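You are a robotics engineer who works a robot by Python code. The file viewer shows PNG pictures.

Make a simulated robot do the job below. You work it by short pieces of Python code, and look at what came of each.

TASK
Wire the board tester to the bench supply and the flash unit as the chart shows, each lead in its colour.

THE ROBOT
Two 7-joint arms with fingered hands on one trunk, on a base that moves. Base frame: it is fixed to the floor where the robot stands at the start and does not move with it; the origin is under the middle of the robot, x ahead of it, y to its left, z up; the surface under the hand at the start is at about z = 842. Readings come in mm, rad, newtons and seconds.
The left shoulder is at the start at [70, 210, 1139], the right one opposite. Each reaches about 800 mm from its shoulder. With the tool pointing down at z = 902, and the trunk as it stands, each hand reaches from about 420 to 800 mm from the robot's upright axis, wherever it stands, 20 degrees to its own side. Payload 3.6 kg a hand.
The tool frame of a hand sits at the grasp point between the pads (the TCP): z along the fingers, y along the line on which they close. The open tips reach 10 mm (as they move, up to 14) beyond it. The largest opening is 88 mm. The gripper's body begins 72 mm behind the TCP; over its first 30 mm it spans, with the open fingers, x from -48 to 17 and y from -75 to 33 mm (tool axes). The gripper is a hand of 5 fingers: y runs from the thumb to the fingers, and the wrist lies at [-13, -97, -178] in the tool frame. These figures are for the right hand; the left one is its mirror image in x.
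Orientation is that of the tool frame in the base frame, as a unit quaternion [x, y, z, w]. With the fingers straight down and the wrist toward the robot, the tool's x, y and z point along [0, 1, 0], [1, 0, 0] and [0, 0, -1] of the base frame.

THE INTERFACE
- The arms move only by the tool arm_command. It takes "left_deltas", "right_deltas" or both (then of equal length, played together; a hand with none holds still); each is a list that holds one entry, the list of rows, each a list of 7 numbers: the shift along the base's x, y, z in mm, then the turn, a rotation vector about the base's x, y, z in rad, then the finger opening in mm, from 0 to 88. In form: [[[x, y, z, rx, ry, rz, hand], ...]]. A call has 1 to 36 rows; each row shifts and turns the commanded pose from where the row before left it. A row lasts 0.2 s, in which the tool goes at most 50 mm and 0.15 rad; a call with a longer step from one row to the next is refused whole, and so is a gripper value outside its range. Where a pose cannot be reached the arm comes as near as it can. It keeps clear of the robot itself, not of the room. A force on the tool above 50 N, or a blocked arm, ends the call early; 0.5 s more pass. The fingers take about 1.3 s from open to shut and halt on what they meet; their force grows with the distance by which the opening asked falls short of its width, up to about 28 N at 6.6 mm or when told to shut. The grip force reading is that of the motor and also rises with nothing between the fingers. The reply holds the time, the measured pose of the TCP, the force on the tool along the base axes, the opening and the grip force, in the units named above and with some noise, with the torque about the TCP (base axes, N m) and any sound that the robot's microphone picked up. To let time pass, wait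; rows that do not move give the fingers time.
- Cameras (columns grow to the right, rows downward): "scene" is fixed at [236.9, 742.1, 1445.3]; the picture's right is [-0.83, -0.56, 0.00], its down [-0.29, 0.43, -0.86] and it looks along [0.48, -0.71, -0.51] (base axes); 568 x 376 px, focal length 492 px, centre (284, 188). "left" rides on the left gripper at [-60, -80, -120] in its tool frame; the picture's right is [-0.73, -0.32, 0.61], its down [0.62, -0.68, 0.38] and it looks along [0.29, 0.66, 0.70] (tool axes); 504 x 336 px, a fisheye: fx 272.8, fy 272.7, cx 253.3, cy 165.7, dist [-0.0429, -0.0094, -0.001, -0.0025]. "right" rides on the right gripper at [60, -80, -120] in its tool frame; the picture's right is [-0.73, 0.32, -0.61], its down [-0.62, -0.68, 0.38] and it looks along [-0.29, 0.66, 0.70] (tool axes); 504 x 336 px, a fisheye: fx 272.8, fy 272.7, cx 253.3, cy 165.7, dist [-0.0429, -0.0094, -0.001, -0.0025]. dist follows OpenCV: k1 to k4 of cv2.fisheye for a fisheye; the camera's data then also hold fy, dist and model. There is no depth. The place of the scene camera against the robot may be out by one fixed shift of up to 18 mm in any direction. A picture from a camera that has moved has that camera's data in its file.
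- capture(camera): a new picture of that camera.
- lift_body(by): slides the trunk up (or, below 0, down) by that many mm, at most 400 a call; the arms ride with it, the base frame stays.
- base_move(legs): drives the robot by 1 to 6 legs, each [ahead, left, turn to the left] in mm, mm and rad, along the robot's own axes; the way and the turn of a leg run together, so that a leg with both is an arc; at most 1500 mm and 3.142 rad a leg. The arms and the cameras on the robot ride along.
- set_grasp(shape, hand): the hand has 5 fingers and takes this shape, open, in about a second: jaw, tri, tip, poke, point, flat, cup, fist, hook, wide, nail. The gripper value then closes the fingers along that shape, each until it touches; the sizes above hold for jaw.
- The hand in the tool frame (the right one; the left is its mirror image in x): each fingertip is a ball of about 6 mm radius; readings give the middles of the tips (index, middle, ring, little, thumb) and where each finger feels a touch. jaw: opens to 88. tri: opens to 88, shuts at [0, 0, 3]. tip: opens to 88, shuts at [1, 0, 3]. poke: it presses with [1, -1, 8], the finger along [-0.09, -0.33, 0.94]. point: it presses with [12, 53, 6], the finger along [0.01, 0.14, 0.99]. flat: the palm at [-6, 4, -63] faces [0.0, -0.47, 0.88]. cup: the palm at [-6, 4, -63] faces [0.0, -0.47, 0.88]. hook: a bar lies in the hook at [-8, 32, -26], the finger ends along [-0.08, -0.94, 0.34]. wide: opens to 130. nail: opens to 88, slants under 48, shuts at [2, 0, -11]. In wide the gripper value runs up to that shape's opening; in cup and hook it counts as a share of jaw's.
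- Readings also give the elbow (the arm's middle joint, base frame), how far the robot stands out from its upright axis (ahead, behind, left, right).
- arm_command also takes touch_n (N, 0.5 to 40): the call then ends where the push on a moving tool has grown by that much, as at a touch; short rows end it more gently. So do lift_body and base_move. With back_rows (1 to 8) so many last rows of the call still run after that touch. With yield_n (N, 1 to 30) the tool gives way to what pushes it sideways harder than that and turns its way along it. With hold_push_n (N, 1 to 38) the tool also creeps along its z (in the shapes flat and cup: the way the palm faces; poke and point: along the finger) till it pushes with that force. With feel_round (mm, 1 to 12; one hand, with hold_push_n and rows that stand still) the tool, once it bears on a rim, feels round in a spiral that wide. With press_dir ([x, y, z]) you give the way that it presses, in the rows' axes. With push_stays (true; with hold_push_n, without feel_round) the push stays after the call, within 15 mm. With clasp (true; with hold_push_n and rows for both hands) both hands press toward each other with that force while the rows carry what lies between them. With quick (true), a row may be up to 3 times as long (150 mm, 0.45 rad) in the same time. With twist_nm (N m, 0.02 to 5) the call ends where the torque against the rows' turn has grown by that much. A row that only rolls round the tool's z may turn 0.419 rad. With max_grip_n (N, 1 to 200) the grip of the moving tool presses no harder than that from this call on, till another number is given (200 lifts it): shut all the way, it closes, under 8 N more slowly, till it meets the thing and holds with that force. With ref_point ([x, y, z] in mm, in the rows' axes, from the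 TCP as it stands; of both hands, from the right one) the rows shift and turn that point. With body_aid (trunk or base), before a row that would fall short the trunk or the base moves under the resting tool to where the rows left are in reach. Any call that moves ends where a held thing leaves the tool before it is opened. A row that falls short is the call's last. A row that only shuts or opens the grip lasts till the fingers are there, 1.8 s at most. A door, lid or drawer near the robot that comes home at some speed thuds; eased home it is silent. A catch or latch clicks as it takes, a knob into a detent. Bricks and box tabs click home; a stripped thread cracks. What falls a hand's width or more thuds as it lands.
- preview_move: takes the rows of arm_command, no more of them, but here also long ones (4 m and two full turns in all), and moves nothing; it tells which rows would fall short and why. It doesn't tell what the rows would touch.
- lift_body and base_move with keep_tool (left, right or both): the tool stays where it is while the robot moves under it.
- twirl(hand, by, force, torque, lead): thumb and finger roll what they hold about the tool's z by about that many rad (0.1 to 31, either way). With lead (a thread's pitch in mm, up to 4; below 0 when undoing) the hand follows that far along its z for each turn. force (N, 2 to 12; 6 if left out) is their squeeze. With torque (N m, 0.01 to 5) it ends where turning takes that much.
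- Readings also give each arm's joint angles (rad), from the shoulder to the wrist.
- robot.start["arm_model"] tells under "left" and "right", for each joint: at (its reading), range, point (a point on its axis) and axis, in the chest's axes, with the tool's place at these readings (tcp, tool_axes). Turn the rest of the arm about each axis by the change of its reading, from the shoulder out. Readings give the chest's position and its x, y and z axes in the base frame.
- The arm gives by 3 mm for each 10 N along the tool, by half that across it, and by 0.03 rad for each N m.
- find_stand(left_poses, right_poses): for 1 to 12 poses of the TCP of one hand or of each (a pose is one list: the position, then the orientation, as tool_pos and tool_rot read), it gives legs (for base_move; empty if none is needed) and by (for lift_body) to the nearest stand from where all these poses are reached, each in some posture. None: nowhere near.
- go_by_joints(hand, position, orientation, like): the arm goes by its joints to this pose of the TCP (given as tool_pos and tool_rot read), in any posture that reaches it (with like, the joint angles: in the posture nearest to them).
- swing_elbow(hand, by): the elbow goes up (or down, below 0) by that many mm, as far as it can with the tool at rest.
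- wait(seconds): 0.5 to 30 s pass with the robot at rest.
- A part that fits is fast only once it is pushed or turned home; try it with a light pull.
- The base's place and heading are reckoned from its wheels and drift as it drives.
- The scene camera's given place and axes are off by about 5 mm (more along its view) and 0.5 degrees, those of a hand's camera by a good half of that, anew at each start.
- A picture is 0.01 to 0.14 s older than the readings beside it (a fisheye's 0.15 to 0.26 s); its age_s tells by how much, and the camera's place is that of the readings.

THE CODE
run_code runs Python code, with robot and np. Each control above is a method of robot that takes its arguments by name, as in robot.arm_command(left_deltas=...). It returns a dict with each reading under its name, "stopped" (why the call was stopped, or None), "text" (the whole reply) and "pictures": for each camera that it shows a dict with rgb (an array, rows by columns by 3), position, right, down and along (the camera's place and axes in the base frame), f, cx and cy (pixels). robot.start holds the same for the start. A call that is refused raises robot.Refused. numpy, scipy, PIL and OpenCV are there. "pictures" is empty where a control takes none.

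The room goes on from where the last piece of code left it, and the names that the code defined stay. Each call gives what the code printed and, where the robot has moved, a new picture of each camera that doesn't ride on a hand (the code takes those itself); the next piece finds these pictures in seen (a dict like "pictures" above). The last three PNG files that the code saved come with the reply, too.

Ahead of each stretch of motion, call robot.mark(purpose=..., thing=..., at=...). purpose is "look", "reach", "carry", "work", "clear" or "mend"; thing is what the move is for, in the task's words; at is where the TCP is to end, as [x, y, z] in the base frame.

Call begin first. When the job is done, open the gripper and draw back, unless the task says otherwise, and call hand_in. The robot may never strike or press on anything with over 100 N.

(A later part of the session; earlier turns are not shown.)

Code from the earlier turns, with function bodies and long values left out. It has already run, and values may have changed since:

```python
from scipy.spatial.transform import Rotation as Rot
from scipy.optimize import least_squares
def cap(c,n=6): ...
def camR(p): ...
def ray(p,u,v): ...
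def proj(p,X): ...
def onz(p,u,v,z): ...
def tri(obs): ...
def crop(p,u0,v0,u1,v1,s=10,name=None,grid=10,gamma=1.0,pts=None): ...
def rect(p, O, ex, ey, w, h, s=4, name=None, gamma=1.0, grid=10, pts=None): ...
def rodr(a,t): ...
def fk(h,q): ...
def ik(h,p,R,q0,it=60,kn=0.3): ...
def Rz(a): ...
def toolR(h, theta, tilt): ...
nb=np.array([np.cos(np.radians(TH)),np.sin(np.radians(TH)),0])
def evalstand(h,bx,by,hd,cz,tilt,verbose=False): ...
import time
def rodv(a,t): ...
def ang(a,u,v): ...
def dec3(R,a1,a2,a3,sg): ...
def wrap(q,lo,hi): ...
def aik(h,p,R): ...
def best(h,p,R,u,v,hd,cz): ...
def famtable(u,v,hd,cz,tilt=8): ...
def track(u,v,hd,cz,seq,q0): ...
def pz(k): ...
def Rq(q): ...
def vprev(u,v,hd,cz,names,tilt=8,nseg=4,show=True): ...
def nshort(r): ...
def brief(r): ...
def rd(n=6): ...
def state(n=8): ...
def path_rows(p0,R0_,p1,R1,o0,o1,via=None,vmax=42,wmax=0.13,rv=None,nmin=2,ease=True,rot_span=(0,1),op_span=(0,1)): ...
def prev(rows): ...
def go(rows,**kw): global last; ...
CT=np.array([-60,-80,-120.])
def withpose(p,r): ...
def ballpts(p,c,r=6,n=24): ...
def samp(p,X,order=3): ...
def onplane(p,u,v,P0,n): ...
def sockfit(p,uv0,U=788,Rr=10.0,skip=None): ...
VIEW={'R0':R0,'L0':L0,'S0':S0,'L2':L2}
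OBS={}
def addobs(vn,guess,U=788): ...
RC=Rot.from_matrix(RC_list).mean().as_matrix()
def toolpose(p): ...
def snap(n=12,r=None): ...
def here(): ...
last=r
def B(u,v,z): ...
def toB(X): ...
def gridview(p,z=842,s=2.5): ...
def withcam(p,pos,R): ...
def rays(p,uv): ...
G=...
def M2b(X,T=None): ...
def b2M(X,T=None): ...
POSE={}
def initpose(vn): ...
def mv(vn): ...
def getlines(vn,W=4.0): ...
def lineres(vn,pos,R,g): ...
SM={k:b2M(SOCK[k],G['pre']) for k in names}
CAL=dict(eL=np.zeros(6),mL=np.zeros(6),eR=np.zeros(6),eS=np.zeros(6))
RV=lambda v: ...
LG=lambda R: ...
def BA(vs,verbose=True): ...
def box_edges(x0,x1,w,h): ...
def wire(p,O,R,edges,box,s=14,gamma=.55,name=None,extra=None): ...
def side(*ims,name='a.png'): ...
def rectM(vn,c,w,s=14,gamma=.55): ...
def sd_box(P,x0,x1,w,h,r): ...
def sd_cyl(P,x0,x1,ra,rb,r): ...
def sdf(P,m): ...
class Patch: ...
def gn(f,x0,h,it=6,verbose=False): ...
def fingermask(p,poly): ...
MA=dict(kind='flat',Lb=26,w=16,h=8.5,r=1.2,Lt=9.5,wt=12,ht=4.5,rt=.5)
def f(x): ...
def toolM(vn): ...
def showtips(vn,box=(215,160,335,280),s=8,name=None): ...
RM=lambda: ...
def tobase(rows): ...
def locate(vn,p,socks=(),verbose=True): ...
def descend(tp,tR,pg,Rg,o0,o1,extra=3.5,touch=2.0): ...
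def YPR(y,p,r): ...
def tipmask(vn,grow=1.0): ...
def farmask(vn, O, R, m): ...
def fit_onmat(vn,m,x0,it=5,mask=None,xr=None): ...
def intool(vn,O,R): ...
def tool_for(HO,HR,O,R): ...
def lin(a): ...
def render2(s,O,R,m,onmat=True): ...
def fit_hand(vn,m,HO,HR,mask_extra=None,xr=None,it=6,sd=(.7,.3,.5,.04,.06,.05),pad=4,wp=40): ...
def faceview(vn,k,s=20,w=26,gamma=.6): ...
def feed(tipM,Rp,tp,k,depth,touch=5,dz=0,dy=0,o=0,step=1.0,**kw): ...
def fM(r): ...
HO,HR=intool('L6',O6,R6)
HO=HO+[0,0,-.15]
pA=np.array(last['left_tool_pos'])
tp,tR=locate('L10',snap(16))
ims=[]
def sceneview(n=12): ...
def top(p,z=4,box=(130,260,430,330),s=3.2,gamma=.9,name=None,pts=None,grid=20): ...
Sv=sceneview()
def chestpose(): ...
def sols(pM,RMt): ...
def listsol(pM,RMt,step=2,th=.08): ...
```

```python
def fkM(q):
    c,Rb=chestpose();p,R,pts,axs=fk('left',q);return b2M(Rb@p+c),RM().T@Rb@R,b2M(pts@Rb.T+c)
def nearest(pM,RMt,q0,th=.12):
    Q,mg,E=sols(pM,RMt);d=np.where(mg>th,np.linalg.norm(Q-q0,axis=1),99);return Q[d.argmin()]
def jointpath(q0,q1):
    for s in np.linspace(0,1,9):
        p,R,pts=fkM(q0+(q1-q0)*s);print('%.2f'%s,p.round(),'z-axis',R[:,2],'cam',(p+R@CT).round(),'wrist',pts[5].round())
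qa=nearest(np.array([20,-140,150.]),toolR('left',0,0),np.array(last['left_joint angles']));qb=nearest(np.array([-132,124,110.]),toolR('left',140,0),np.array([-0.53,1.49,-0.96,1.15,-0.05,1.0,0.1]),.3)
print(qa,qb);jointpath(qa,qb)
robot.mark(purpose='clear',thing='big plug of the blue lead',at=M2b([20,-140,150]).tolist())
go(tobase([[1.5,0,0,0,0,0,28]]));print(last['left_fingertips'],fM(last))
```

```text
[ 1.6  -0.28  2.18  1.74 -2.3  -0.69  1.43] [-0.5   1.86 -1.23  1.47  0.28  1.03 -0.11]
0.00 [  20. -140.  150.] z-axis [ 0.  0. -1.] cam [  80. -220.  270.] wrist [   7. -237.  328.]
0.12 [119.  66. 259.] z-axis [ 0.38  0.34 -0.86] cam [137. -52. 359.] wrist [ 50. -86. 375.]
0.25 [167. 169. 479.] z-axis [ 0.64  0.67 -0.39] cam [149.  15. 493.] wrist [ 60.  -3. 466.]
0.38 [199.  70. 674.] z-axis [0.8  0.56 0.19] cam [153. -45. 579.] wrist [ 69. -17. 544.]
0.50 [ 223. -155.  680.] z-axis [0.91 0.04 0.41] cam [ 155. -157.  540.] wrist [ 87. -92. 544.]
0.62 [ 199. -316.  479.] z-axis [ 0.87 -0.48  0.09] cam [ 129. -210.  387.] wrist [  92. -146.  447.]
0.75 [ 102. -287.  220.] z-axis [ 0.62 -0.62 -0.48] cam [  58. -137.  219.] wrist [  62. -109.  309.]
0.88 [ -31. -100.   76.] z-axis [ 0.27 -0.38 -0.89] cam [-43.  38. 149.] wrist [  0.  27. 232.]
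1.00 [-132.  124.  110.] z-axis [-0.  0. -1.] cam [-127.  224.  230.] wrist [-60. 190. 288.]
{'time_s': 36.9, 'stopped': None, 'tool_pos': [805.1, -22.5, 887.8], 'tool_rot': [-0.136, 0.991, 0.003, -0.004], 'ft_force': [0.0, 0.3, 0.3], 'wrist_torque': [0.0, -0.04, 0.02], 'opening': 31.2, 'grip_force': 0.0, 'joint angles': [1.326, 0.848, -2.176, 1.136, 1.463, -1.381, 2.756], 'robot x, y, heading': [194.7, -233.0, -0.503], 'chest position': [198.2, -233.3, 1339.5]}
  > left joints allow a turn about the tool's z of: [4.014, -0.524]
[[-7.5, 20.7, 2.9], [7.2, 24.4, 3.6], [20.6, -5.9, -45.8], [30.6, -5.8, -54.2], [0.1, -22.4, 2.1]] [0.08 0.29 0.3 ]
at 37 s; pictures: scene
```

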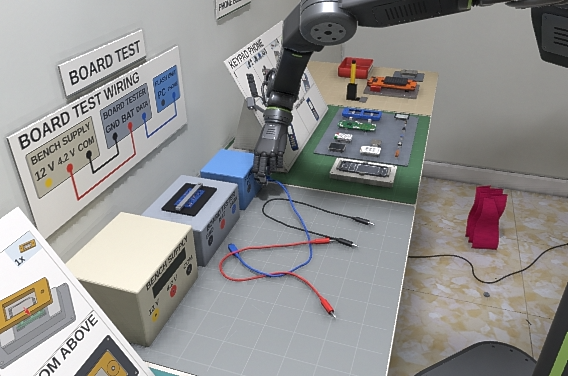

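```python
qn=np.array(last['left_joint angles'])
for P_ in ([20,-140,150.],[-10,-120,130.]):
    qa=nearest(np.array(P_),toolR('left',0,0),qn,-.1);print(qa);jointpath(qa,qb)
```

```text
[ 1.85  1.12 -2.52  1.74  1.44 -1.49  2.96]
0.00 [  20. -140.  150.] z-axis [-0.  0. -1.] cam [  80. -220.  270.] wrist [   7. -237.  328.]
0.12 [  -2. -142.   69.] z-axis [-0.21 -0.18 -0.96] cam [  53. -215.  196.] wrist [  -7. -193.  266.]
0.25 [ -24. -122.   16.] z-axis [-0.37 -0.24 -0.9 ] cam [  15. -189.  151.] wrist [ -25. -135.  218.]
0.38 [-44. -81. -14.] z-axis [-0.46 -0.18 -0.87] cam [ -32. -140.  130.] wrist [-45. -67. 189.]
0.50 [-61. -26. -21.] z-axis [-0.46 -0.04 -0.89] cam [-82. -71. 127.] wrist [-64.   5. 180.]
0.62 [-75.  31.  -7.] z-axis [-0.35  0.13 -0.93] cam [-127.   12.  139.] wrist [-78.  74. 191.]
0.75 [-90.  79.  22.] z-axis [-0.18  0.22 -0.96] cam [-153.  100.  164.] wrist [-83. 131. 218.]
0.88 [-108.  110.   63.] z-axis [-0.02  0.18 -0.98] cam [-152.  176.  198.] wrist [-77. 171. 254.]
1.00 [-132.  124.  110.] z-axis [-0. -0. -1.] cam [-127.  224.  230.] wrist [-60. 190. 288.]
[ 1.84  1.17 -2.59  1.85  1.38 -1.45  3.05]
0.00 [ -10. -120.  130.] z-axis [-0.  0. -1.] cam [  50. -200.  250.] wrist [ -23. -217.  308.]
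0.12 [ -34. -127.   58.] z-axis [-0.23 -0.19 -0.95] cam [  24. -198.  184.] wrist [ -35. -176.  254.]
0.25 [ -55. -112.   11.] z-axis [-0.4  -0.26 -0.88] cam [ -11. -176.  146.] wrist [ -50. -122.  213.]
0.38 [-72. -76. -14.] z-axis [-0.49 -0.2  -0.85] cam [ -54. -132.  131.] wrist [-66. -58. 188.]
0.50 [-84. -24. -18.] z-axis [-0.49 -0.06 -0.87] cam [-100.  -67.  131.] wrist [-80.  11. 182.]
0.62 [-94.  31.  -4.] z-axis [-0.39  0.11 -0.92] cam [-140.   14.  144.] wrist [-89.  77. 193.]
0.75 [-103.   79.   25.] z-axis [-0.21  0.21 -0.95] cam [-162.  100.  168.] wrist [-90. 132. 220.]
0.88 [-115.  110.   65.] z-axis [-0.04  0.18 -0.98] cam [-156.  176.  200.] wrist [-80. 171. 255.]
1.00 [-132.  124.  110.] z-axis [-0.  0. -1.] cam [-127.  224.  230.] wrist [-60. 190. 288.]
at 37 s; pictures: none, as the robot has not moved
```

```python
def pathstats(q0,q1):
    Ps=np.array([fkM(q0+(q1-q0)*s)[0] for s in np.linspace(0,1,21)]);d=Ps[-1]-Ps[0];d/=np.linalg.norm(d);e=Ps-Ps[0];e-=np.outer(e@d,d)
    return Ps[:,2].min(),np.linalg.norm(e,axis=1).max(),Ps[:,0].max()
for P_,th_ in (([40,-160,130.],0),([20,-140,150.],-15)):
  qa=nearest(np.array(P_),toolR('left',th_,0),qn,-.02);print('qa',qa)
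  for zb_ in (110,150):
    Q,mg,E=sols(np.array([-132,124,zb_*1.]),toolR('left',140,0))
    for i in np.where((mg>.05)&(Q[:,5]>0))[0]: print(zb_,'%.2f'%mg[i],Q[i],np.round(pathstats(qa,Q[i])))
```

```text
110 0.13 [ 2.84  1.3   1.79  1.47  0.18  1.01 -0.04] [110. 983. 127.]
110 0.33 [ 2.64  1.28  1.91  1.47  0.28  1.03 -0.11] [110. 976. 121.]
110 0.37 [ 2.46  1.26  2.02  1.47  0.38  1.05 -0.18] [110. 970. 115.]
110 0.34 [ 2.3   1.24  2.11  1.47  0.47  1.07 -0.24] [110. 964. 110.]
110 0.31 [ 2.16  1.2   2.17  1.47  0.56  1.1  -0.3 ] [110. 957. 104.]
110 0.28 [ 2.03  1.17  2.22  1.47  0.65  1.13 -0.36] [110. 951.  99.]
110 0.24 [ 1.92  1.14  2.26  1.47  0.73  1.17 -0.41] [110. 944.  93.]
110 0.20 [ 1.82  1.1   2.28  1.47  0.81  1.21 -0.45] [110. 938.  88.]
110 0.15 [ 1.73  1.06  2.3   1.47  0.89  1.26 -0.49] [110. 931.  83.]
110 0.11 [ 1.65  1.02  2.3   1.47  0.97  1.31 -0.53] [110. 923.  78.]
110 0.06 [ 1.57  0.98  2.3   1.47  1.04  1.36 -0.56] [110. 916.  73.]
110 0.09 [ 1.62  2.16 -2.3   1.47 -1.    1.33  0.71] [108.  93. 151.]
110 0.13 [ 1.54  2.12 -2.3   1.47 -0.92  1.28  0.67] [104.  89. 142.]
110 0.18 [ 1.46  2.08 -2.3   1.47 -0.85  1.23  0.64] [ 98.  87. 133.]
110 0.22 [ 1.37  2.04 -2.28  1.47 -0.77  1.19  0.59] [ 89.  87. 124.]
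110 0.26 [ 1.27  2.01 -2.26  1.47 -0.69  1.15  0.54] [ 77.  88. 113.]
110 0.30 [ 1.15  1.97 -2.22  1.47 -0.6   1.11  0.49] [ 64.  91. 102.]
110 0.33 [ 1.03  1.94 -2.17  1.47 -0.51  1.08  0.43] [49. 96. 89.]
110 0.36 [ 0.89  1.91 -2.11  1.47 -0.42  1.06  0.37] [ 35. 103.  76.]
110 0.38 [ 0.73  1.88 -2.02  1.47 -0.32  1.03  0.31] [ 20. 111.  63.]
110 0.40 [ 0.55  1.86 -1.91  1.47 -0.22  1.02  0.24] [  6. 121.  50.]
110 0.41 [ 0.35  1.84 -1.79  1.47 -0.12  1.01  0.17] [ -7. 132.  41.]
110 0.41 [ 0.13  1.83 -1.64  1.47 -0.02  1.    0.1 ] [-20. 144.  40.]
110 0.41 [-0.09  1.83 -1.5   1.47  0.08  1.    0.03] [-30. 155.  40.]
110 0.40 [-0.3   1.84 -1.35  1.47  0.18  1.01 -0.04] [-39. 164.  40.]
110 0.39 [-0.5   1.86 -1.23  1.47  0.28  1.03 -0.11] [-46. 171.  40.]
110 0.37 [-0.68  1.88 -1.12  1.47  0.38  1.05 -0.18] [-51. 177.  40.]
110 0.31 [-0.84  1.91 -1.04  1.47  0.47  1.07 -0.24] [-54. 182.  40.]
110 0.17 [-0.98  1.94 -0.97  1.47  0.56  1.1  -0.3 ] [-56. 184.  40.]
150 0.17 [ 2.79  1.18  1.77  1.56  0.25  1.06 -0.1 ] [130. 967. 114.]
150 0.32 [ 2.65  1.16  1.84  1.56  0.35  1.07 -0.17] [130. 960. 110.]
150 0.32 [ 2.5   1.14  1.91  1.56  0.44  1.1  -0.24] [130. 953. 104.]
150 0.29 [ 2.37  1.12  1.97  1.56  0.53  1.13 -0.3 ] [130. 946.  99.]
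150 0.25 [ 2.25  1.1   2.01  1.56  0.61  1.16 -0.36] [130. 941.  94.]
150 0.21 [ 2.13  1.07  2.05  1.56  0.69  1.2  -0.41] [130. 937.  89.]
150 0.17 [ 2.03  1.04  2.08  1.56  0.77  1.24 -0.46] [130. 932.  84.]
150 0.13 [ 1.93  1.01  2.1   1.56  0.84  1.29 -0.51] [130. 928.  80.]
150 0.08 [ 1.83  0.98  2.12  1.56  0.92  1.33 -0.55] [130. 922.  75.]
150 0.09 [ 1.39  2.17 -2.12  1.56 -0.9   1.32  0.71] [100.  71. 130.]
150 0.14 [ 1.3   2.14 -2.11  1.56 -0.83  1.28  0.67] [ 93.  70. 121.]
150 0.18 [ 1.2   2.11 -2.09  1.56 -0.75  1.23  0.62] [ 84.  71. 110.]
150 0.22 [ 1.09  2.08 -2.06  1.56 -0.67  1.19  0.57] [ 74.  75. 100.]
150 0.26 [ 0.98  2.05 -2.02  1.56 -0.59  1.15  0.52] [62. 81. 88.]
150 0.29 [ 0.86  2.02 -1.98  1.56 -0.51  1.12  0.46] [50. 89. 76.]
150 0.32 [ 0.73  2.   -1.92  1.56 -0.42  1.09  0.39] [37. 99. 64.]
150 0.34 [ 0.59  1.98 -1.86  1.56 -0.33  1.07  0.33] [ 24. 110.  52.]
150 0.36 [ 0.44  1.97 -1.79  1.56 -0.23  1.05  0.26] [ 12. 122.  43.]
150 0.37 [ 0.29  1.96 -1.71  1.56 -0.14  1.04  0.19] [  1. 134.  40.]
150 0.38 [ 0.13  1.95 -1.62  1.56 -0.04  1.03  0.11] [-10. 145.  40.]
150 0.38 [-0.03  1.95 -1.54  1.56  0.06  1.04  0.04] [-19. 156.  40.]
150 0.37 [-0.19  1.96 -1.45  1.56  0.16  1.04 -0.03] [-27. 166.  40.]
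150 0.36 [-0.35  1.97 -1.37  1.56  0.25  1.06 -0.1 ] [-33. 174.  40.]
150 0.34 [-0.5   1.98 -1.3   1.56  0.35  1.07 -0.17] [-38. 181.  40.]
150 0.32 [-0.64  2.   -1.23  1.56  0.44  1.1  -0.24] [-43. 188.  40.]
150 0.29 [-0.77  2.02 -1.18  1.56  0.53  1.13 -0.3 ] [-46. 193.  40.]
150 0.25 [-0.89  2.04 -1.13  1.56  0.61  1.16 -0.36] [-48. 198.  40.]
150 0.14 [-1.01  2.07 -1.09  1.56  0.69  1.2  -0.41] [-49. 201.  40.]
qa [-1.03  2.4   0.03  1.85  1.56 -1.02  2.92]
110 0.13 [ 2.84  1.3   1.79  1.47  0.18  1.01 -0.04] [103. 964. 130.]
110 0.33 [ 2.64  1.28  1.91  1.47  0.28  1.03 -0.11] [107. 966. 125.]
110 0.37 [ 2.46  1.26  2.02  1.47  0.38  1.05 -0.18] [110. 966. 120.]
110 0.34 [ 2.3   1.24  2.11  1.47  0.47  1.07 -0.24] [110. 964. 116.]
110 0.31 [ 2.16  1.2   2.17  1.47  0.56  1.1  -0.3 ] [110. 961. 112.]
110 0.28 [ 2.03  1.17  2.22  1.47  0.65  1.13 -0.36] [110. 956. 109.]
110 0.24 [ 1.92  1.14  2.26  1.47  0.73  1.17 -0.41] [110. 950. 106.]
110 0.20 [ 1.82  1.1   2.28  1.47  0.81  1.21 -0.45] [110. 944. 104.]
110 0.15 [ 1.73  1.06  2.3   1.47  0.89  1.26 -0.49] [110. 937. 103.]
110 0.11 [ 1.65  1.02  2.3   1.47  0.97  1.31 -0.53] [110. 929. 102.]
110 0.06 [ 1.57  0.98  2.3   1.47  1.04  1.36 -0.56] [110. 921. 101.]
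110 0.09 [ 1.62  2.16 -2.3   1.47 -1.    1.33  0.71] [110. 314. 194.]
110 0.13 [ 1.54  2.12 -2.3   1.47 -0.92  1.28  0.67] [110. 302. 189.]
110 0.18 [ 1.46  2.08 -2.3   1.47 -0.85  1.23  0.64] [110. 290. 185.]
110 0.22 [ 1.37  2.04 -2.28  1.47 -0.77  1.19  0.59] [110. 277. 180.]
110 0.26 [ 1.27  2.01 -2.26  1.47 -0.69  1.15  0.54] [110. 265. 174.]
110 0.30 [ 1.15  1.97 -2.22  1.47 -0.6   1.11  0.49] [110. 251. 168.]
110 0.33 [ 1.03  1.94 -2.17  1.47 -0.51  1.08  0.43] [110. 237. 161.]
110 0.36 [ 0.89  1.91 -2.11  1.47 -0.42  1.06  0.37] [110. 222. 153.]
110 0.38 [ 0.73  1.88 -2.02  1.47 -0.32  1.03  0.31] [110. 207. 145.]
110 0.40 [ 0.55  1.86 -1.91  1.47 -0.22  1.02  0.24] [110. 190. 135.]
110 0.41 [ 0.35  1.84 -1.79  1.47 -0.12  1.01  0.17] [110. 172. 125.]
110 0.41 [ 0.13  1.83 -1.64  1.47 -0.02  1.    0.1 ] [110. 154. 113.]
110 0.41 [-0.09  1.83 -1.5   1.47  0.08  1.    0.03] [110. 136. 100.]
110 0.40 [-0.3   1.84 -1.35  1.47  0.18  1.01 -0.04] [109. 119.  87.]
110 0.39 [-0.5   1.86 -1.23  1.47  0.28  1.03 -0.11] [105. 105.  74.]
110 0.37 [-0.68  1.88 -1.12  1.47  0.38  1.05 -0.18] [97. 95. 62.]
110 0.31 [-0.84  1.91 -1.04  1.47  0.47  1.07 -0.24] [88. 88. 51.]
110 0.17 [-0.98  1.94 -0.97  1.47  0.56  1.1  -0.3 ] [79. 83. 41.]
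150 0.17 [ 2.79  1.18  1.77  1.56  0.25  1.06 -0.1 ] [142. 924. 124.]
150 0.32 [ 2.65  1.16  1.84  1.56  0.35  1.07 -0.17] [145. 922. 121.]
150 0.32 [ 2.5   1.14  1.91  1.56  0.44  1.1  -0.24] [149. 918. 117.]
150 0.29 [ 2.37  1.12  1.97  1.56  0.53  1.13 -0.3 ] [150. 914. 114.]
150 0.25 [ 2.25  1.1   2.01  1.56  0.61  1.16 -0.36] [150. 912. 111.]
150 0.21 [ 2.13  1.07  2.05  1.56  0.69  1.2  -0.41] [150. 909. 108.]
150 0.17 [ 2.03  1.04  2.08  1.56  0.77  1.24 -0.46] [150. 906. 105.]
150 0.13 [ 1.93  1.01  2.1   1.56  0.84  1.29 -0.51] [150. 902. 103.]
150 0.08 [ 1.83  0.98  2.12  1.56  0.92  1.33 -0.55] [150. 897. 101.]
150 0.09 [ 1.39  2.17 -2.12  1.56 -0.9   1.32  0.71] [150. 279. 182.]
150 0.14 [ 1.3   2.14 -2.11  1.56 -0.83  1.28  0.67] [150. 267. 177.]
150 0.18 [ 1.2   2.11 -2.09  1.56 -0.75  1.23  0.62] [150. 254. 173.]
150 0.22 [ 1.09  2.08 -2.06  1.56 -0.67  1.19  0.57] [150. 242. 167.]
150 0.26 [ 0.98  2.05 -2.02  1.56 -0.59  1.15  0.52] [150. 229. 161.]
150 0.29 [ 0.86  2.02 -1.98  1.56 -0.51  1.12  0.46] [150. 215. 155.]
150 0.32 [ 0.73  2.   -1.92  1.56 -0.42  1.09  0.39] [150. 201. 147.]
150 0.34 [ 0.59  1.98 -1.86  1.56 -0.33  1.07  0.33] [150. 187. 139.]
150 0.36 [ 0.44  1.97 -1.79  1.56 -0.23  1.05  0.26] [150. 173. 130.]
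150 0.37 [ 0.29  1.96 -1.71  1.56 -0.14  1.04  0.19] [150. 159. 120.]
150 0.38 [ 0.13  1.95 -1.62  1.56 -0.04  1.03  0.11] [150. 144. 110.]
150 0.38 [-0.03  1.95 -1.54  1.56  0.06  1.04  0.04] [149. 131.  99.]
150 0.37 [-0.19  1.96 -1.45  1.56  0.16  1.04 -0.03] [146. 118.  88.]
150 0.36 [-0.35  1.97 -1.37  1.56  0.25  1.06 -0.1 ] [139. 107.  77.]
150 0.34 [-0.5   1.98 -1.3   1.56  0.35  1.07 -0.17] [130.  97.  66.]
150 0.32 [-0.64  2.   -1.23  1.56  0.44  1.1  -0.24] [119.  90.  56.]
150 0.29 [-0.77  2.02 -1.18  1.56  0.53  1.13 -0.3 ] [108.  85.  46.]
150 0.25 [-0.89  2.04 -1.13  1.56  0.61  1.16 -0.36] [98. 82. 37.]
150 0.14 [-1.01  2.07 -1.09  1.56  0.69  1.2  -0.41] [89. 82. 30.]
at 37 s; pictures: none, as the robot has not moved
```

```python
def nowM():
    p=robot.capture(camera='left')['pictures']['left'];e=CAL['eL'];c=CAL['mL']
    R=RM().T@camR(p)@RV(e[3:]/200).T;pos=b2M(p['position'])-R@e[:3];tR=R@RV(c[3:]/200).T@RC.T
    return pos-tR@(CT+c[:3]),tR
# the touch on the mat and the plug's place between the tips put the TCP 3 mm farther along the camera's line of sight
CAL['mL'][:3]-=np.array([1.2,2.0,2.3]);G['post'][:3]+=RM()@np.array([0,-2.0,1.6]);CAL['eL'][:3]+=RC.T@np.array([0,2.,1.6])
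tp,tR=nowM();print(tp,b2M(last['left_tool_pos']))
r0=np.array([[-1.5,0,6,0,0,0,31],[-3,0,12,0,0,0,31]]);p1=tp+r0[:,:3].sum(0)
r1=path_rows(p1,tR,[-20,-115,140],toolR('left',-18,0),31,31,via=[p1+[-15,0,45]],vmax=36,rot_span=(.2,1))
rows=tobase(np.vstack([r0,r1]))
if prev(rows):
    robot.mark(purpose='clear',thing='big plug of the blue lead',at=M2b([-20,-115,140]).tolist())
    go(rows);tp,tR=locate('L11',snap(16),['DATA','BAT','GND','PC']);crop(VIEW['L11'],0,0,504,336,3,'a.png',grid=20,gamma=.8)
```

```text
[  78.81 -176.44   47.34] [  81.15 -176.92   45.99]
preview: left hand would fall short: row 6, 7 (row 6: joint 3, 6 at its end (1 is at the shoulder); short by 27.0 mm and 0.07 rad; another posture of the arm reaches the last pose; with body_aid the robot looks for a place from which the rows are in reach)
at 37 s; pictures: scene
```

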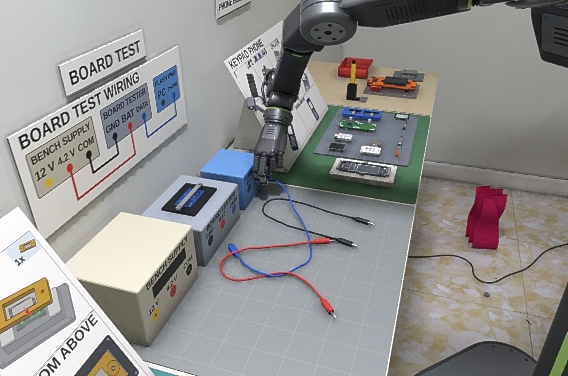

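```python
for P_,rx,ry in (([20,-150,130.],-30,0),([20,-140,130.],-35,-20),([30,-150,140.],-25,-30)):
    Rt=RV([0,np.radians(ry),0])@RV([np.radians(rx),0,0])@toolR('left',0,0)
    r1=path_rows(p1,tR,P_,Rt,31,31,via=[p1+[-15,0,45]],vmax=36,rot_span=(.15,1));rows=tobase(np.vstack([r0,r1]));prev(rows)
    qa=nearest(np.array(P_),Rt,qn,.05);print(len(rows),Rt[:,2],'qa',qa)
    Q,mg,E=sols(np.array([-132,124,120.]),toolR('left',140,0))
    for i in np.where((mg>.2)&(Q[:,5]>0)&(Q[:,2]<0))[0][:8]: print('  %.2f'%mg[i],Q[i],np.round(pathstats(qa,Q[i])))
```

```text
preview: every row is in reach
9 [ 0.   -0.5  -0.87] qa [ 1.28  1.51 -1.82  1.83  1.35 -1.18  2.74]
  0.22 [ 1.3   2.06 -2.22  1.51 -0.76  1.19  0.6 ] [118. 114. 120.]
  0.26 [ 1.2   2.02 -2.19  1.51 -0.68  1.15  0.55] [115. 106. 112.]
  0.30 [ 1.09  1.99 -2.15  1.51 -0.59  1.12  0.5 ] [110.  99. 103.]
  0.33 [ 0.96  1.96 -2.1   1.51 -0.5   1.08  0.44] [104.  93.  94.]
  0.36 [ 0.82  1.93 -2.03  1.51 -0.41  1.06  0.38] [97. 89. 84.]
  0.38 [ 0.66  1.91 -1.95  1.51 -0.32  1.04  0.31] [89. 86. 75.]
  0.39 [ 0.49  1.89 -1.85  1.51 -0.22  1.02  0.24] [81. 85. 65.]
  0.40 [ 0.31  1.88 -1.74  1.51 -0.12  1.01  0.17] [73. 86. 56.]
preview: left hand would fall short: row 9 (row 9: joint 7 at its end (1 is at the shoulder); short by 4.0 mm and 0.035 rad; another posture of the arm reaches the last pose; with body_aid the robot looks for a place from which the rows are in reach)
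11 [ 0.28 -0.57 -0.77] qa [-0.61  1.04  0.3   2.06  0.68 -1.33  2.7 ]
  0.22 [ 1.3   2.06 -2.22  1.51 -0.76  1.19  0.6 ] [120.  64.  79.]
  0.26 [ 1.2   2.02 -2.19  1.51 -0.68  1.15  0.55] [120.  52.  69.]
  0.30 [ 1.09  1.99 -2.15  1.51 -0.59  1.12  0.5 ] [120.  42.  58.]
  0.33 [ 0.96  1.96 -2.1   1.51 -0.5   1.08  0.44] [106.  37.  49.]
  0.36 [ 0.82  1.93 -2.03  1.51 -0.41  1.06  0.38] [90. 46. 40.]
  0.38 [ 0.66  1.91 -1.95  1.51 -0.32  1.04  0.31] [74. 61. 34.]
  0.39 [ 0.49  1.89 -1.85  1.51 -0.22  1.02  0.24] [59. 77. 28.]
  0.40 [ 0.31  1.88 -1.74  1.51 -0.12  1.01  0.17] [46. 92. 24.]
preview: left hand would fall short: row 6, 7, 8, 9, 10 (row 6: joint 6, 7 at its end (1 is at the shoulder); short by 7.0 mm and 0.052 rad; another posture of the arm reaches the last pose; with body_aid the robot looks for a place from which the rows are in reach)
10 [ 0.45 -0.42 -0.78] qa [ 1.69 -0.17  2.4   2.11  2.74  0.59  2.89]
  0.22 [ 1.3   2.06 -2.22  1.51 -0.76  1.19  0.6 ] [120. 797.  87.]
  0.26 [ 1.2   2.02 -2.19  1.51 -0.68  1.15  0.55] [120. 795.  86.]
  0.30 [ 1.09  1.99 -2.15  1.51 -0.59  1.12  0.5 ] [120. 790.  85.]
  0.33 [ 0.96  1.96 -2.1   1.51 -0.5   1.08  0.44] [120. 782.  83.]
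  0.36 [ 0.82  1.93 -2.03  1.51 -0.41  1.06  0.38] [120. 772.  80.]
  0.38 [ 0.66  1.91 -1.95  1.51 -0.32  1.04  0.31] [120. 759.  77.]
  0.39 [ 0.49  1.89 -1.85  1.51 -0.22  1.02  0.24] [120. 743.  73.]
  0.40 [ 0.31  1.88 -1.74  1.51 -0.12  1.01  0.17] [119. 725.  68.]
at 37 s; pictures: scene
```

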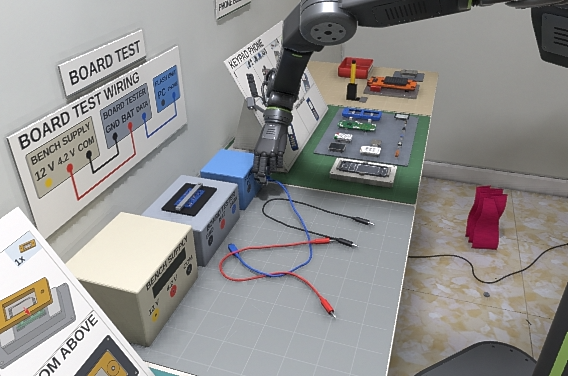

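```python
P_=np.array([15,-150,135.]);Rt=RV([np.radians(-32),0,0])@toolR('left',0,0)
r1=path_rows(p1,tR,P_,Rt,31,31,via=[p1+[-15,0,45]],vmax=36,rot_span=(.15,1));rows=tobase(np.vstack([r0,r1]))
if prev(rows):
    robot.mark(purpose='clear',thing='big plug of the blue lead',at=M2b(P_).tolist())
    go(rows);tp,tR=locate('L11',snap(16),['DATA','PC']);crop(VIEW['L11'],0,0,504,336,3,'a.png',grid=20,gamma=.8)
    qa=np.array(last['left_joint angles']);Q,mg,E=sols(np.array([-132,124,120.]),toolR('left',140,0))
    for i in np.where((mg>.2)&(Q[:,5]>0)&(Q[:,2]<0))[0]: print('  %.2f'%mg[i],Q[i],np.round(pathstats(qa,Q[i])))
    Sv=sceneview();crop(Sv,235,150,305,210,14,'b.png',gamma=.7)
```

```text
preview: every row is in reach
{'time_s': 39.3, 'stopped': None, 'tool_pos': [737.0, -14.1, 978.4], 'tool_rot': [-0.13, 0.952, -0.275, 0.037], 'ft_force': [0.1, -0.1, 1.5], 'wrist_torque': [-0.01, -0.03, 0.02], 'opening': 32.5, 'grip_force': 0.0, 'joint angles': [1.62, 1.543, -2.15, 1.871, 1.36, -1.14, 2.735], 'robot x, y, heading': [194.8, -233.0, -0.503], 'chest position': [197.9, -232.4, 1341.0]}
  > left joints allow a turn about the tool's z of: [1.745, -1.222]
L11 lines 132 med 0.13 [] corr [ 2.93  1.82  1.1   1.12 -0.08 -0.11] tool [  17.91 -149.7   136.7 ] sd [0.41 0.33 0.6 ] reading [  17.81 -150.54  136.59]
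  0.22 [ 1.3   2.06 -2.22  1.51 -0.76  1.19  0.6 ] [115.  99. 105.]
  0.26 [ 1.2   2.02 -2.19  1.51 -0.68  1.15  0.55] [112.  93.  98.]
  0.30 [ 1.09  1.99 -2.15  1.51 -0.59  1.12  0.5 ] [107.  89.  90.]
  0.33 [ 0.96  1.96 -2.1   1.51 -0.5   1.08  0.44] [101.  85.  81.]
  0.36 [ 0.82  1.93 -2.03  1.51 -0.41  1.06  0.38] [94. 83. 72.]
  0.38 [ 0.66  1.91 -1.95  1.51 -0.32  1.04  0.31] [87. 82. 64.]
  0.39 [ 0.49  1.89 -1.85  1.51 -0.22  1.02  0.24] [79. 83. 55.]
  0.40 [ 0.31  1.88 -1.74  1.51 -0.12  1.01  0.17] [72. 84. 46.]
  0.41 [ 0.11  1.87 -1.62  1.51 -0.02  1.01  0.1 ] [66. 85. 38.]
  0.41 [-0.09  1.87 -1.5   1.51  0.08  1.01  0.03] [61. 87. 31.]
  0.40 [-0.28  1.88 -1.38  1.51  0.18  1.02 -0.04] [57. 88. 25.]
  0.38 [-0.46  1.89 -1.27  1.51  0.28  1.03 -0.11] [54. 89. 20.]
  0.36 [-0.63  1.91 -1.17  1.51  0.38  1.05 -0.18] [53. 89. 16.]
  0.34 [-0.78  1.94 -1.09  1.51  0.47  1.07 -0.24] [51. 88. 15.]
  0.23 [-0.92  1.97 -1.03  1.51  0.56  1.1  -0.3 ] [51. 88. 15.]
at 39 s; pictures: scene, a.png, b.png
```

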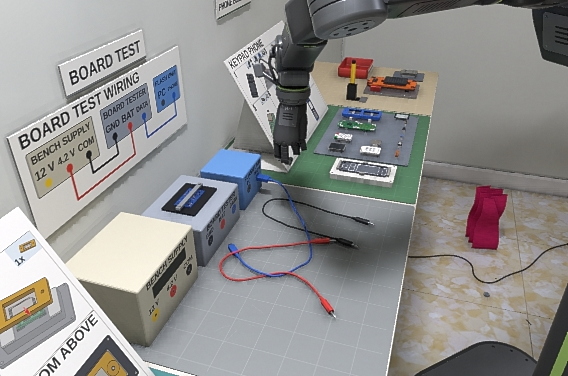

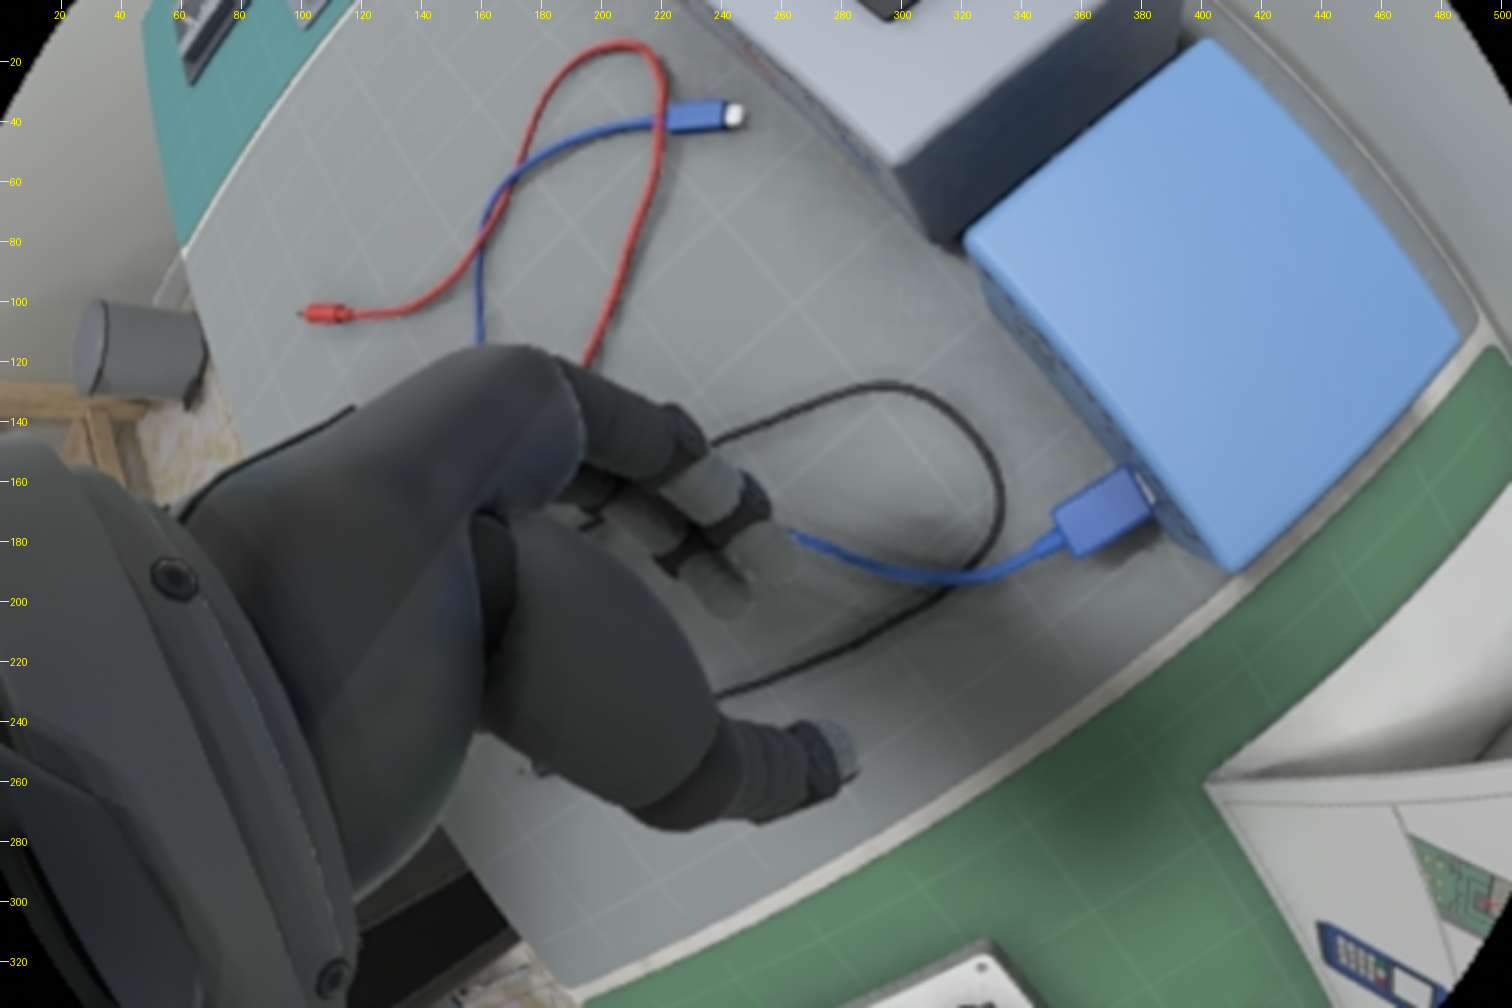

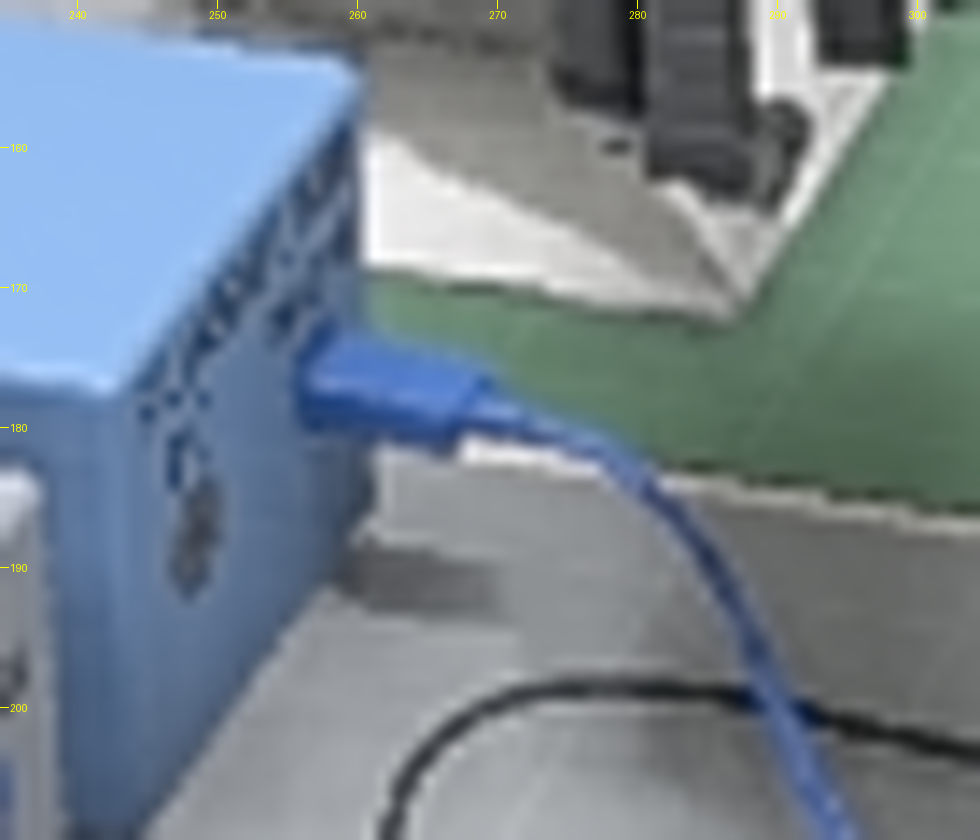

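```python
tp,tR=locate('L11',snap(16))
a=rect(mv('L11'),[110,-151,46.4],[0,-1,0],[-1,0,0],50,50,12,gamma=.7,grid=5)
Sv=sceneview();b=top(Sv,5.5,(-100,165,70,70),8.5,grid=5);side(a,b)
qb=np.array([0.82,1.93,-2.03,1.51,-0.41,1.06,0.38]);jointpath(qa,qb)
```

```text
L11 lines 307 med 0.06 [] corr [ 3.53  0.89  1.    1.9  -0.34  0.08] tool [  18.7  -150.1   136.54] sd [0.16 0.13 0.2 ] reading [  17.81 -150.54  136.59]
0.00 [  15. -150.  137.] z-axis [ 0.   -0.54 -0.84] cam [  74. -154.  281.] wrist [   1. -137.  339.]
0.12 [  50. -137.  121.] z-axis [-0.02 -0.58 -0.81] cam [  74. -147.  275.] wrist [   2. -101.  315.]
0.25 [  69. -118.  113.] z-axis [-0.07 -0.54 -0.84] cam [  54. -134.  268.] wrist [ -1. -62. 295.]
0.38 [ 71. -96. 108.] z-axis [-0.11 -0.43 -0.9 ] cam [  19. -109.  254.] wrist [ -7. -21. 280.]
0.50 [ 56. -68. 103.] z-axis [-0.1  -0.27 -0.96] cam [-25. -66. 236.] wrist [-15.  21. 270.]
0.62 [ 26. -34.  97.] z-axis [-0.05 -0.12 -0.99] cam [-68.  -5. 219.] wrist [-25.  64. 267.]
0.75 [-18.   8.  94.] z-axis [ 0.03 -0.01 -1.  ] cam [-100.   71.  211.] wrist [-36. 107. 270.]
0.88 [-72.  60. 100.] z-axis [ 0.06  0.02 -1.  ] cam [-119.  150.  218.] wrist [-48. 149. 280.]
1.00 [-132.  121.  120.] z-axis [-0.   -0.01 -1.  ] cam [-126.  222.  239.] wrist [-59. 188. 297.]
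at 39 s; pictures: a.png
```

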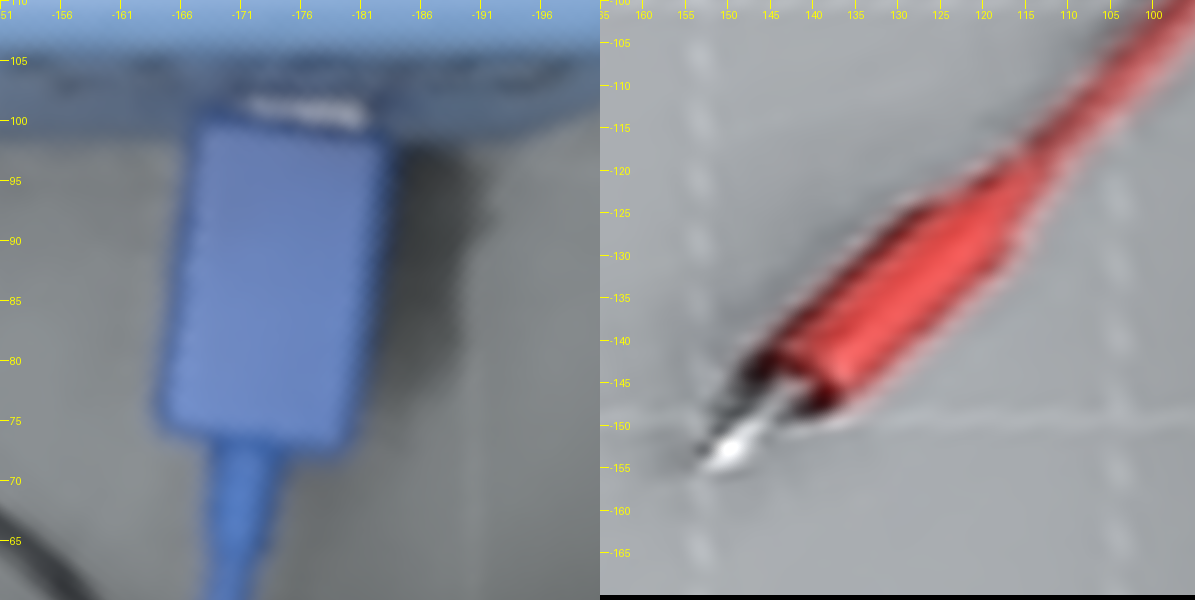

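```python
def gojoints(pM,Rt,like):
    global last
    last=robot.go_by_joints(hand='left',position=M2b(pM).tolist(),orientation=Rot.from_matrix(RM()@Rt).as_quat().tolist(),like=[float(x) for x in like]);brief(last);return last
P_=np.array([-133,130,110.]);Rt=toolR('left',131,0);qb=nearest(P_,Rt,qb,.3);print(qb,pathstats(qa,qb))
robot.mark(purpose='reach',thing='first plug of the red lead',at=M2b([-133,130,10]).tolist())
gojoints(P_,Rt,qb)
tp,tR=locate('L12',snap(16));crop(VIEW['L12'],0,0,504,336,3,'a.png',grid=20,gamma=.8)
```

```text
[ 0.83  1.89 -2.04  1.48 -0.5   1.08  0.31] (np.float64(85.71986224229784), np.float64(84.05560968225602), np.float64(76.11247841971465))
{'time_s': 42.0, 'stopped': None, 'tool_pos': [516.7, 214.8, 951.8], 'tool_rot': [0.958, -0.286, 0.003, 0.0], 'ft_force': [-0.1, -0.1, -0.9], 'wrist_torque': [0.0, 0.0, 0.01], 'opening': 32.5, 'grip_force': 0.0, 'joint angles': [0.794, 1.888, -2.026, 1.485, -0.473, 1.063, 0.283], 'robot x, y, heading': [194.8, -233.0, -0.503], 'chest position': [197.2, -231.3, 1340.0]}
L12 lines 102 med 0.56 [] corr [ 0.94 -1.37 -1.56 -0.01  0.07  0.5 ] tool [-131.34  126.27  107.39] sd [0.26 0.23 0.32] reading [-132.93  129.11  109.99]
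at 42 s; pictures: scene, a.png
```

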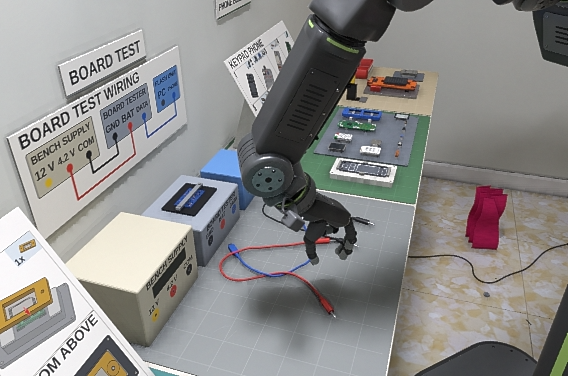

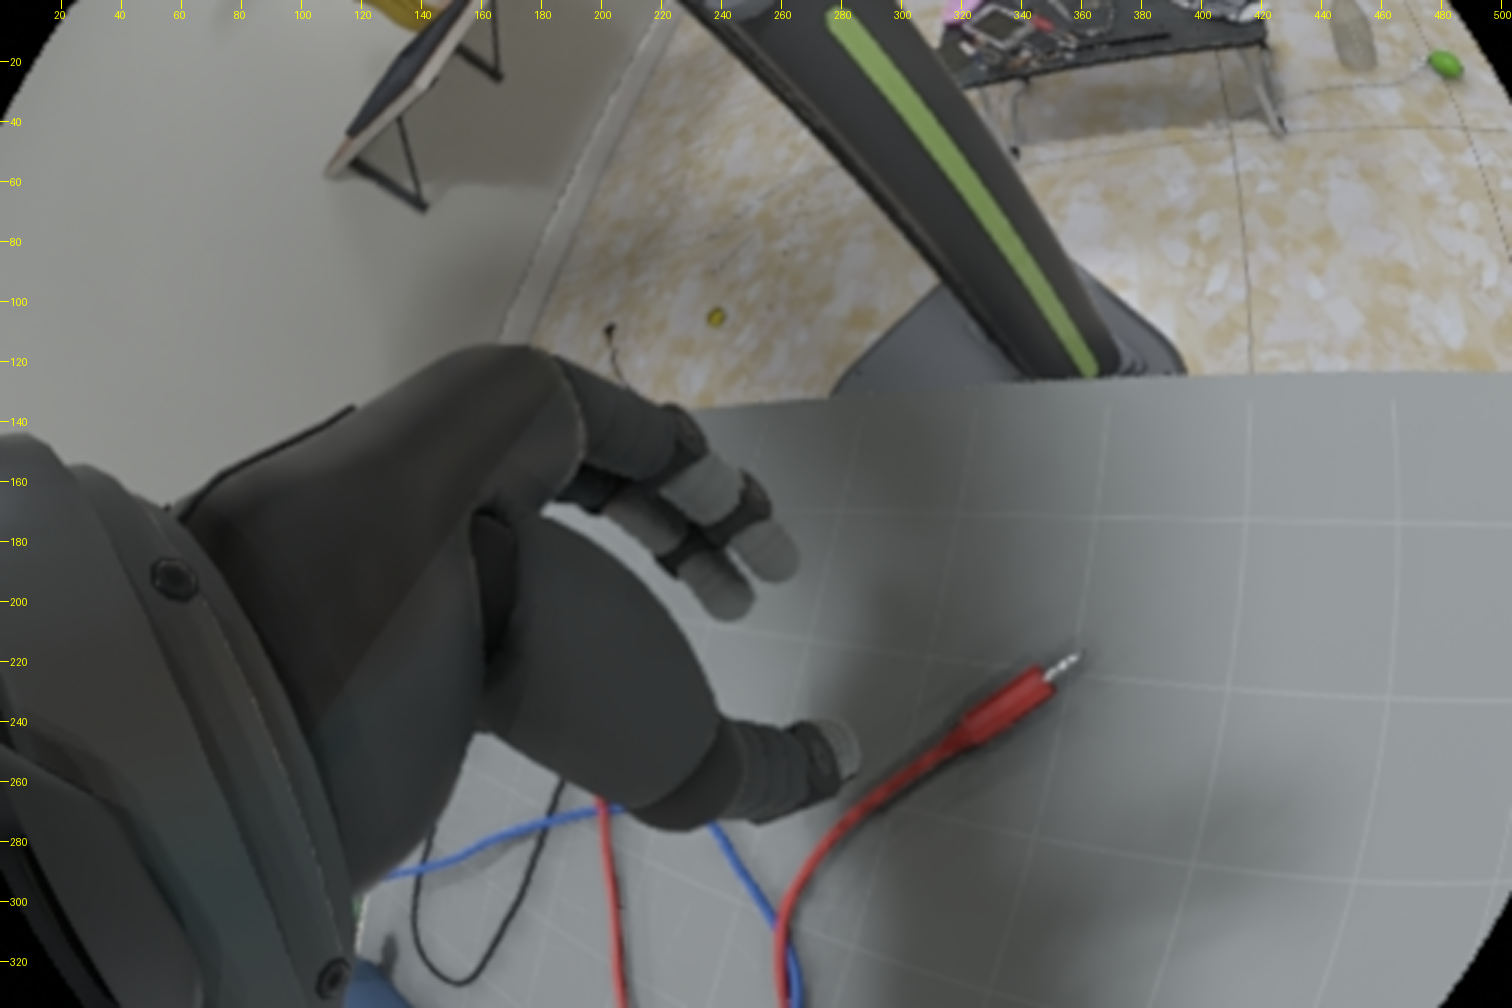

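```python
def snap(n=16,r=None,settle=1.5):
    time.sleep(settle);p=cap('left',n);withpose(p,r or last);return p
def locate(vn,p,socks=(),verbose=True):
    VIEW[vn]=p;initpose(vn);e=CAL['eL'];pos,R=POSE[vn];R=R@RV(e[3:]/200).T;pos=pos-R@e[:3];POSE[vn]=(pos,R);pos0,R0_=pos,R;x=np.zeros(6)
    for W,sc in ((6,1.5),(3,.5),(1.5,.25)):
        n=getlines(vn,W);ks=[]
        for k in socks:
            pb=withcam(p,M2b(POSE[vn][0]),RM()@POSE[vn][1]);fit=sockfit(pb,proj(mv(vn),SM[k]),U=M2b(SM[k])@nb)
            if fit is not None and fit[2]<.2: OBS[vn,k]=fit[0];ks.append(k)
            else: OBS.pop((vn,k),None)
        def f(x):
            pos=pos0+x[:3];R=RV(x[3:]/200)@R0_;z=lineres(vn,pos,R,G['g'])/sc;r=[np.sign(z)*np.sqrt(np.log1p(z*z))*.6,x[:3]/1.5,x[3:]/200/.003]
            for k in ks: r.append((proj(withcam(p,pos,R),SM[k])-OBS[vn,k])/sc)
            return np.concatenate(r)
        s=least_squares(f,x);x=s.x;POSE[vn]=(pos0+s.x[:3],RV(s.x[3:]/200)@R0_)
    C=np.linalg.inv(s.jac.T@s.jac);tp,tR=toolM(vn);d=tp-POSE[vn][0];Jt=np.c_[np.eye(3),-np.array([[0,-d[2],d[1]],[d[2],0,-d[0]],[-d[1],d[0],0]])/200]
    if verbose: print(vn,'lines',n,'med %.2f'%(np.median(abs(lineres(vn,*POSE[vn],G['g']))) if n else 0),ks,'corr',s.x,'tool',tp,'sd',np.sqrt(np.diag(Jt@C@Jt.T)),'reading',b2M(p['tp']))
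    return tp,tR
tp,tR=locate('L12',snap(24))
vs=['L0','R0','L2','L3','Lup','Rup','S0','L4','L6','L11','L12']
mL_old=CAL['mL'].copy();SM_old={k:v.copy() for k,v in SM.items()}
BA(vs);print(mL_old)
```

```text
L12 lines 138 med 0.54 [] corr [ 1.86 -2.08 -1.75 -0.32  0.39  2.74] tool [-129.48  125.14  107.38] sd [0.27 0.22 0.31] reading [-132.93  129.11  109.99]
L0 554 0.07 0.05 [ 0.97 -0.68 -0.64] [0.06 0.01 0.04] [-0.31  0.47 -0.22]
R0 423 0.06 0.09 [ 0.06  0.15 -0.65] [ 0.02 -0.05 -0.02] [0. 0. 0.]
L2 244 0.07 0.09 [ 0.1   0.31 -0.68] [-0.06 -0.15 -0.06] [-0.83  1.1   1.03]
L3 138 0.06 0.04 [-0.65 -0.45  0.46] [-0.02 -0.01 -0.08] [ 1.32 -0.35 -1.27]
Lup 561 0.10 0.06 [0.02 0.3  0.87] [ 0.03 -0.08 -0.05] [0. 0. 0.]
Rup 477 0.11 0.11 [-0.45 -0.52  0.76] [0.02 0.02 0.06] [0. 0. 0.]
S0 564 0.05 0.13 [ 0.01 -0.04  0.02] [ 0.02  0.01 -0.01] [0. 0. 0.]
L4 105 0.07 0.02 [-0.65 -0.9   1.01] [ 0.   -0.07 -0.02] [ 1.72  0.88 -0.71]
L6 120 0.09 0.00 [0.18 0.19 0.09] [ 0.05 -0.07 -0.03] [-0.6  -0.77  0.02]
L11 307 0.09 5.46 [0.21 2.11 0.7 ] [-0.33  0.24  0.02] [ 0.36 -1.24 -0.59]
L12 138 0.72 0.00 [-0.07 -1.33 -1.11] [0.16 0.06 0.24] [-1.07  0.61  1.51]
[49.62 49.45] [677.75 126.45 840.77] 15.37573840550334 [678.75 131.12 840.69] 16.201574430054293
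[[ 0.42 -1.84  2.85 -1.28 -0.83  0.75]
 [ 0.28 -2.46 -1.87  1.46  1.13 -0.65]
 [-1.57 -1.51  0.44  0.5  -0.46  0.57]
 [ 1.42 -9.94  4.5   1.44  0.37 -1.02]]
[[ 101.86  265.5    41.9 ]
 [ 101.83  210.34   41.85]
 [ 101.8   155.16   41.94]
 [ 101.73   70.04   42.03]
 [ 101.77   14.88   41.99]
 [ 101.79  -40.23   41.9 ]
 [ 102.21 -124.84   41.48]
 [ 101.65 -176.71   41.97]]
[-1.18 -2.06 -3.02  0.6   0.96 -0.71]
at 42 s; pictures: none, as the robot has not moved
```

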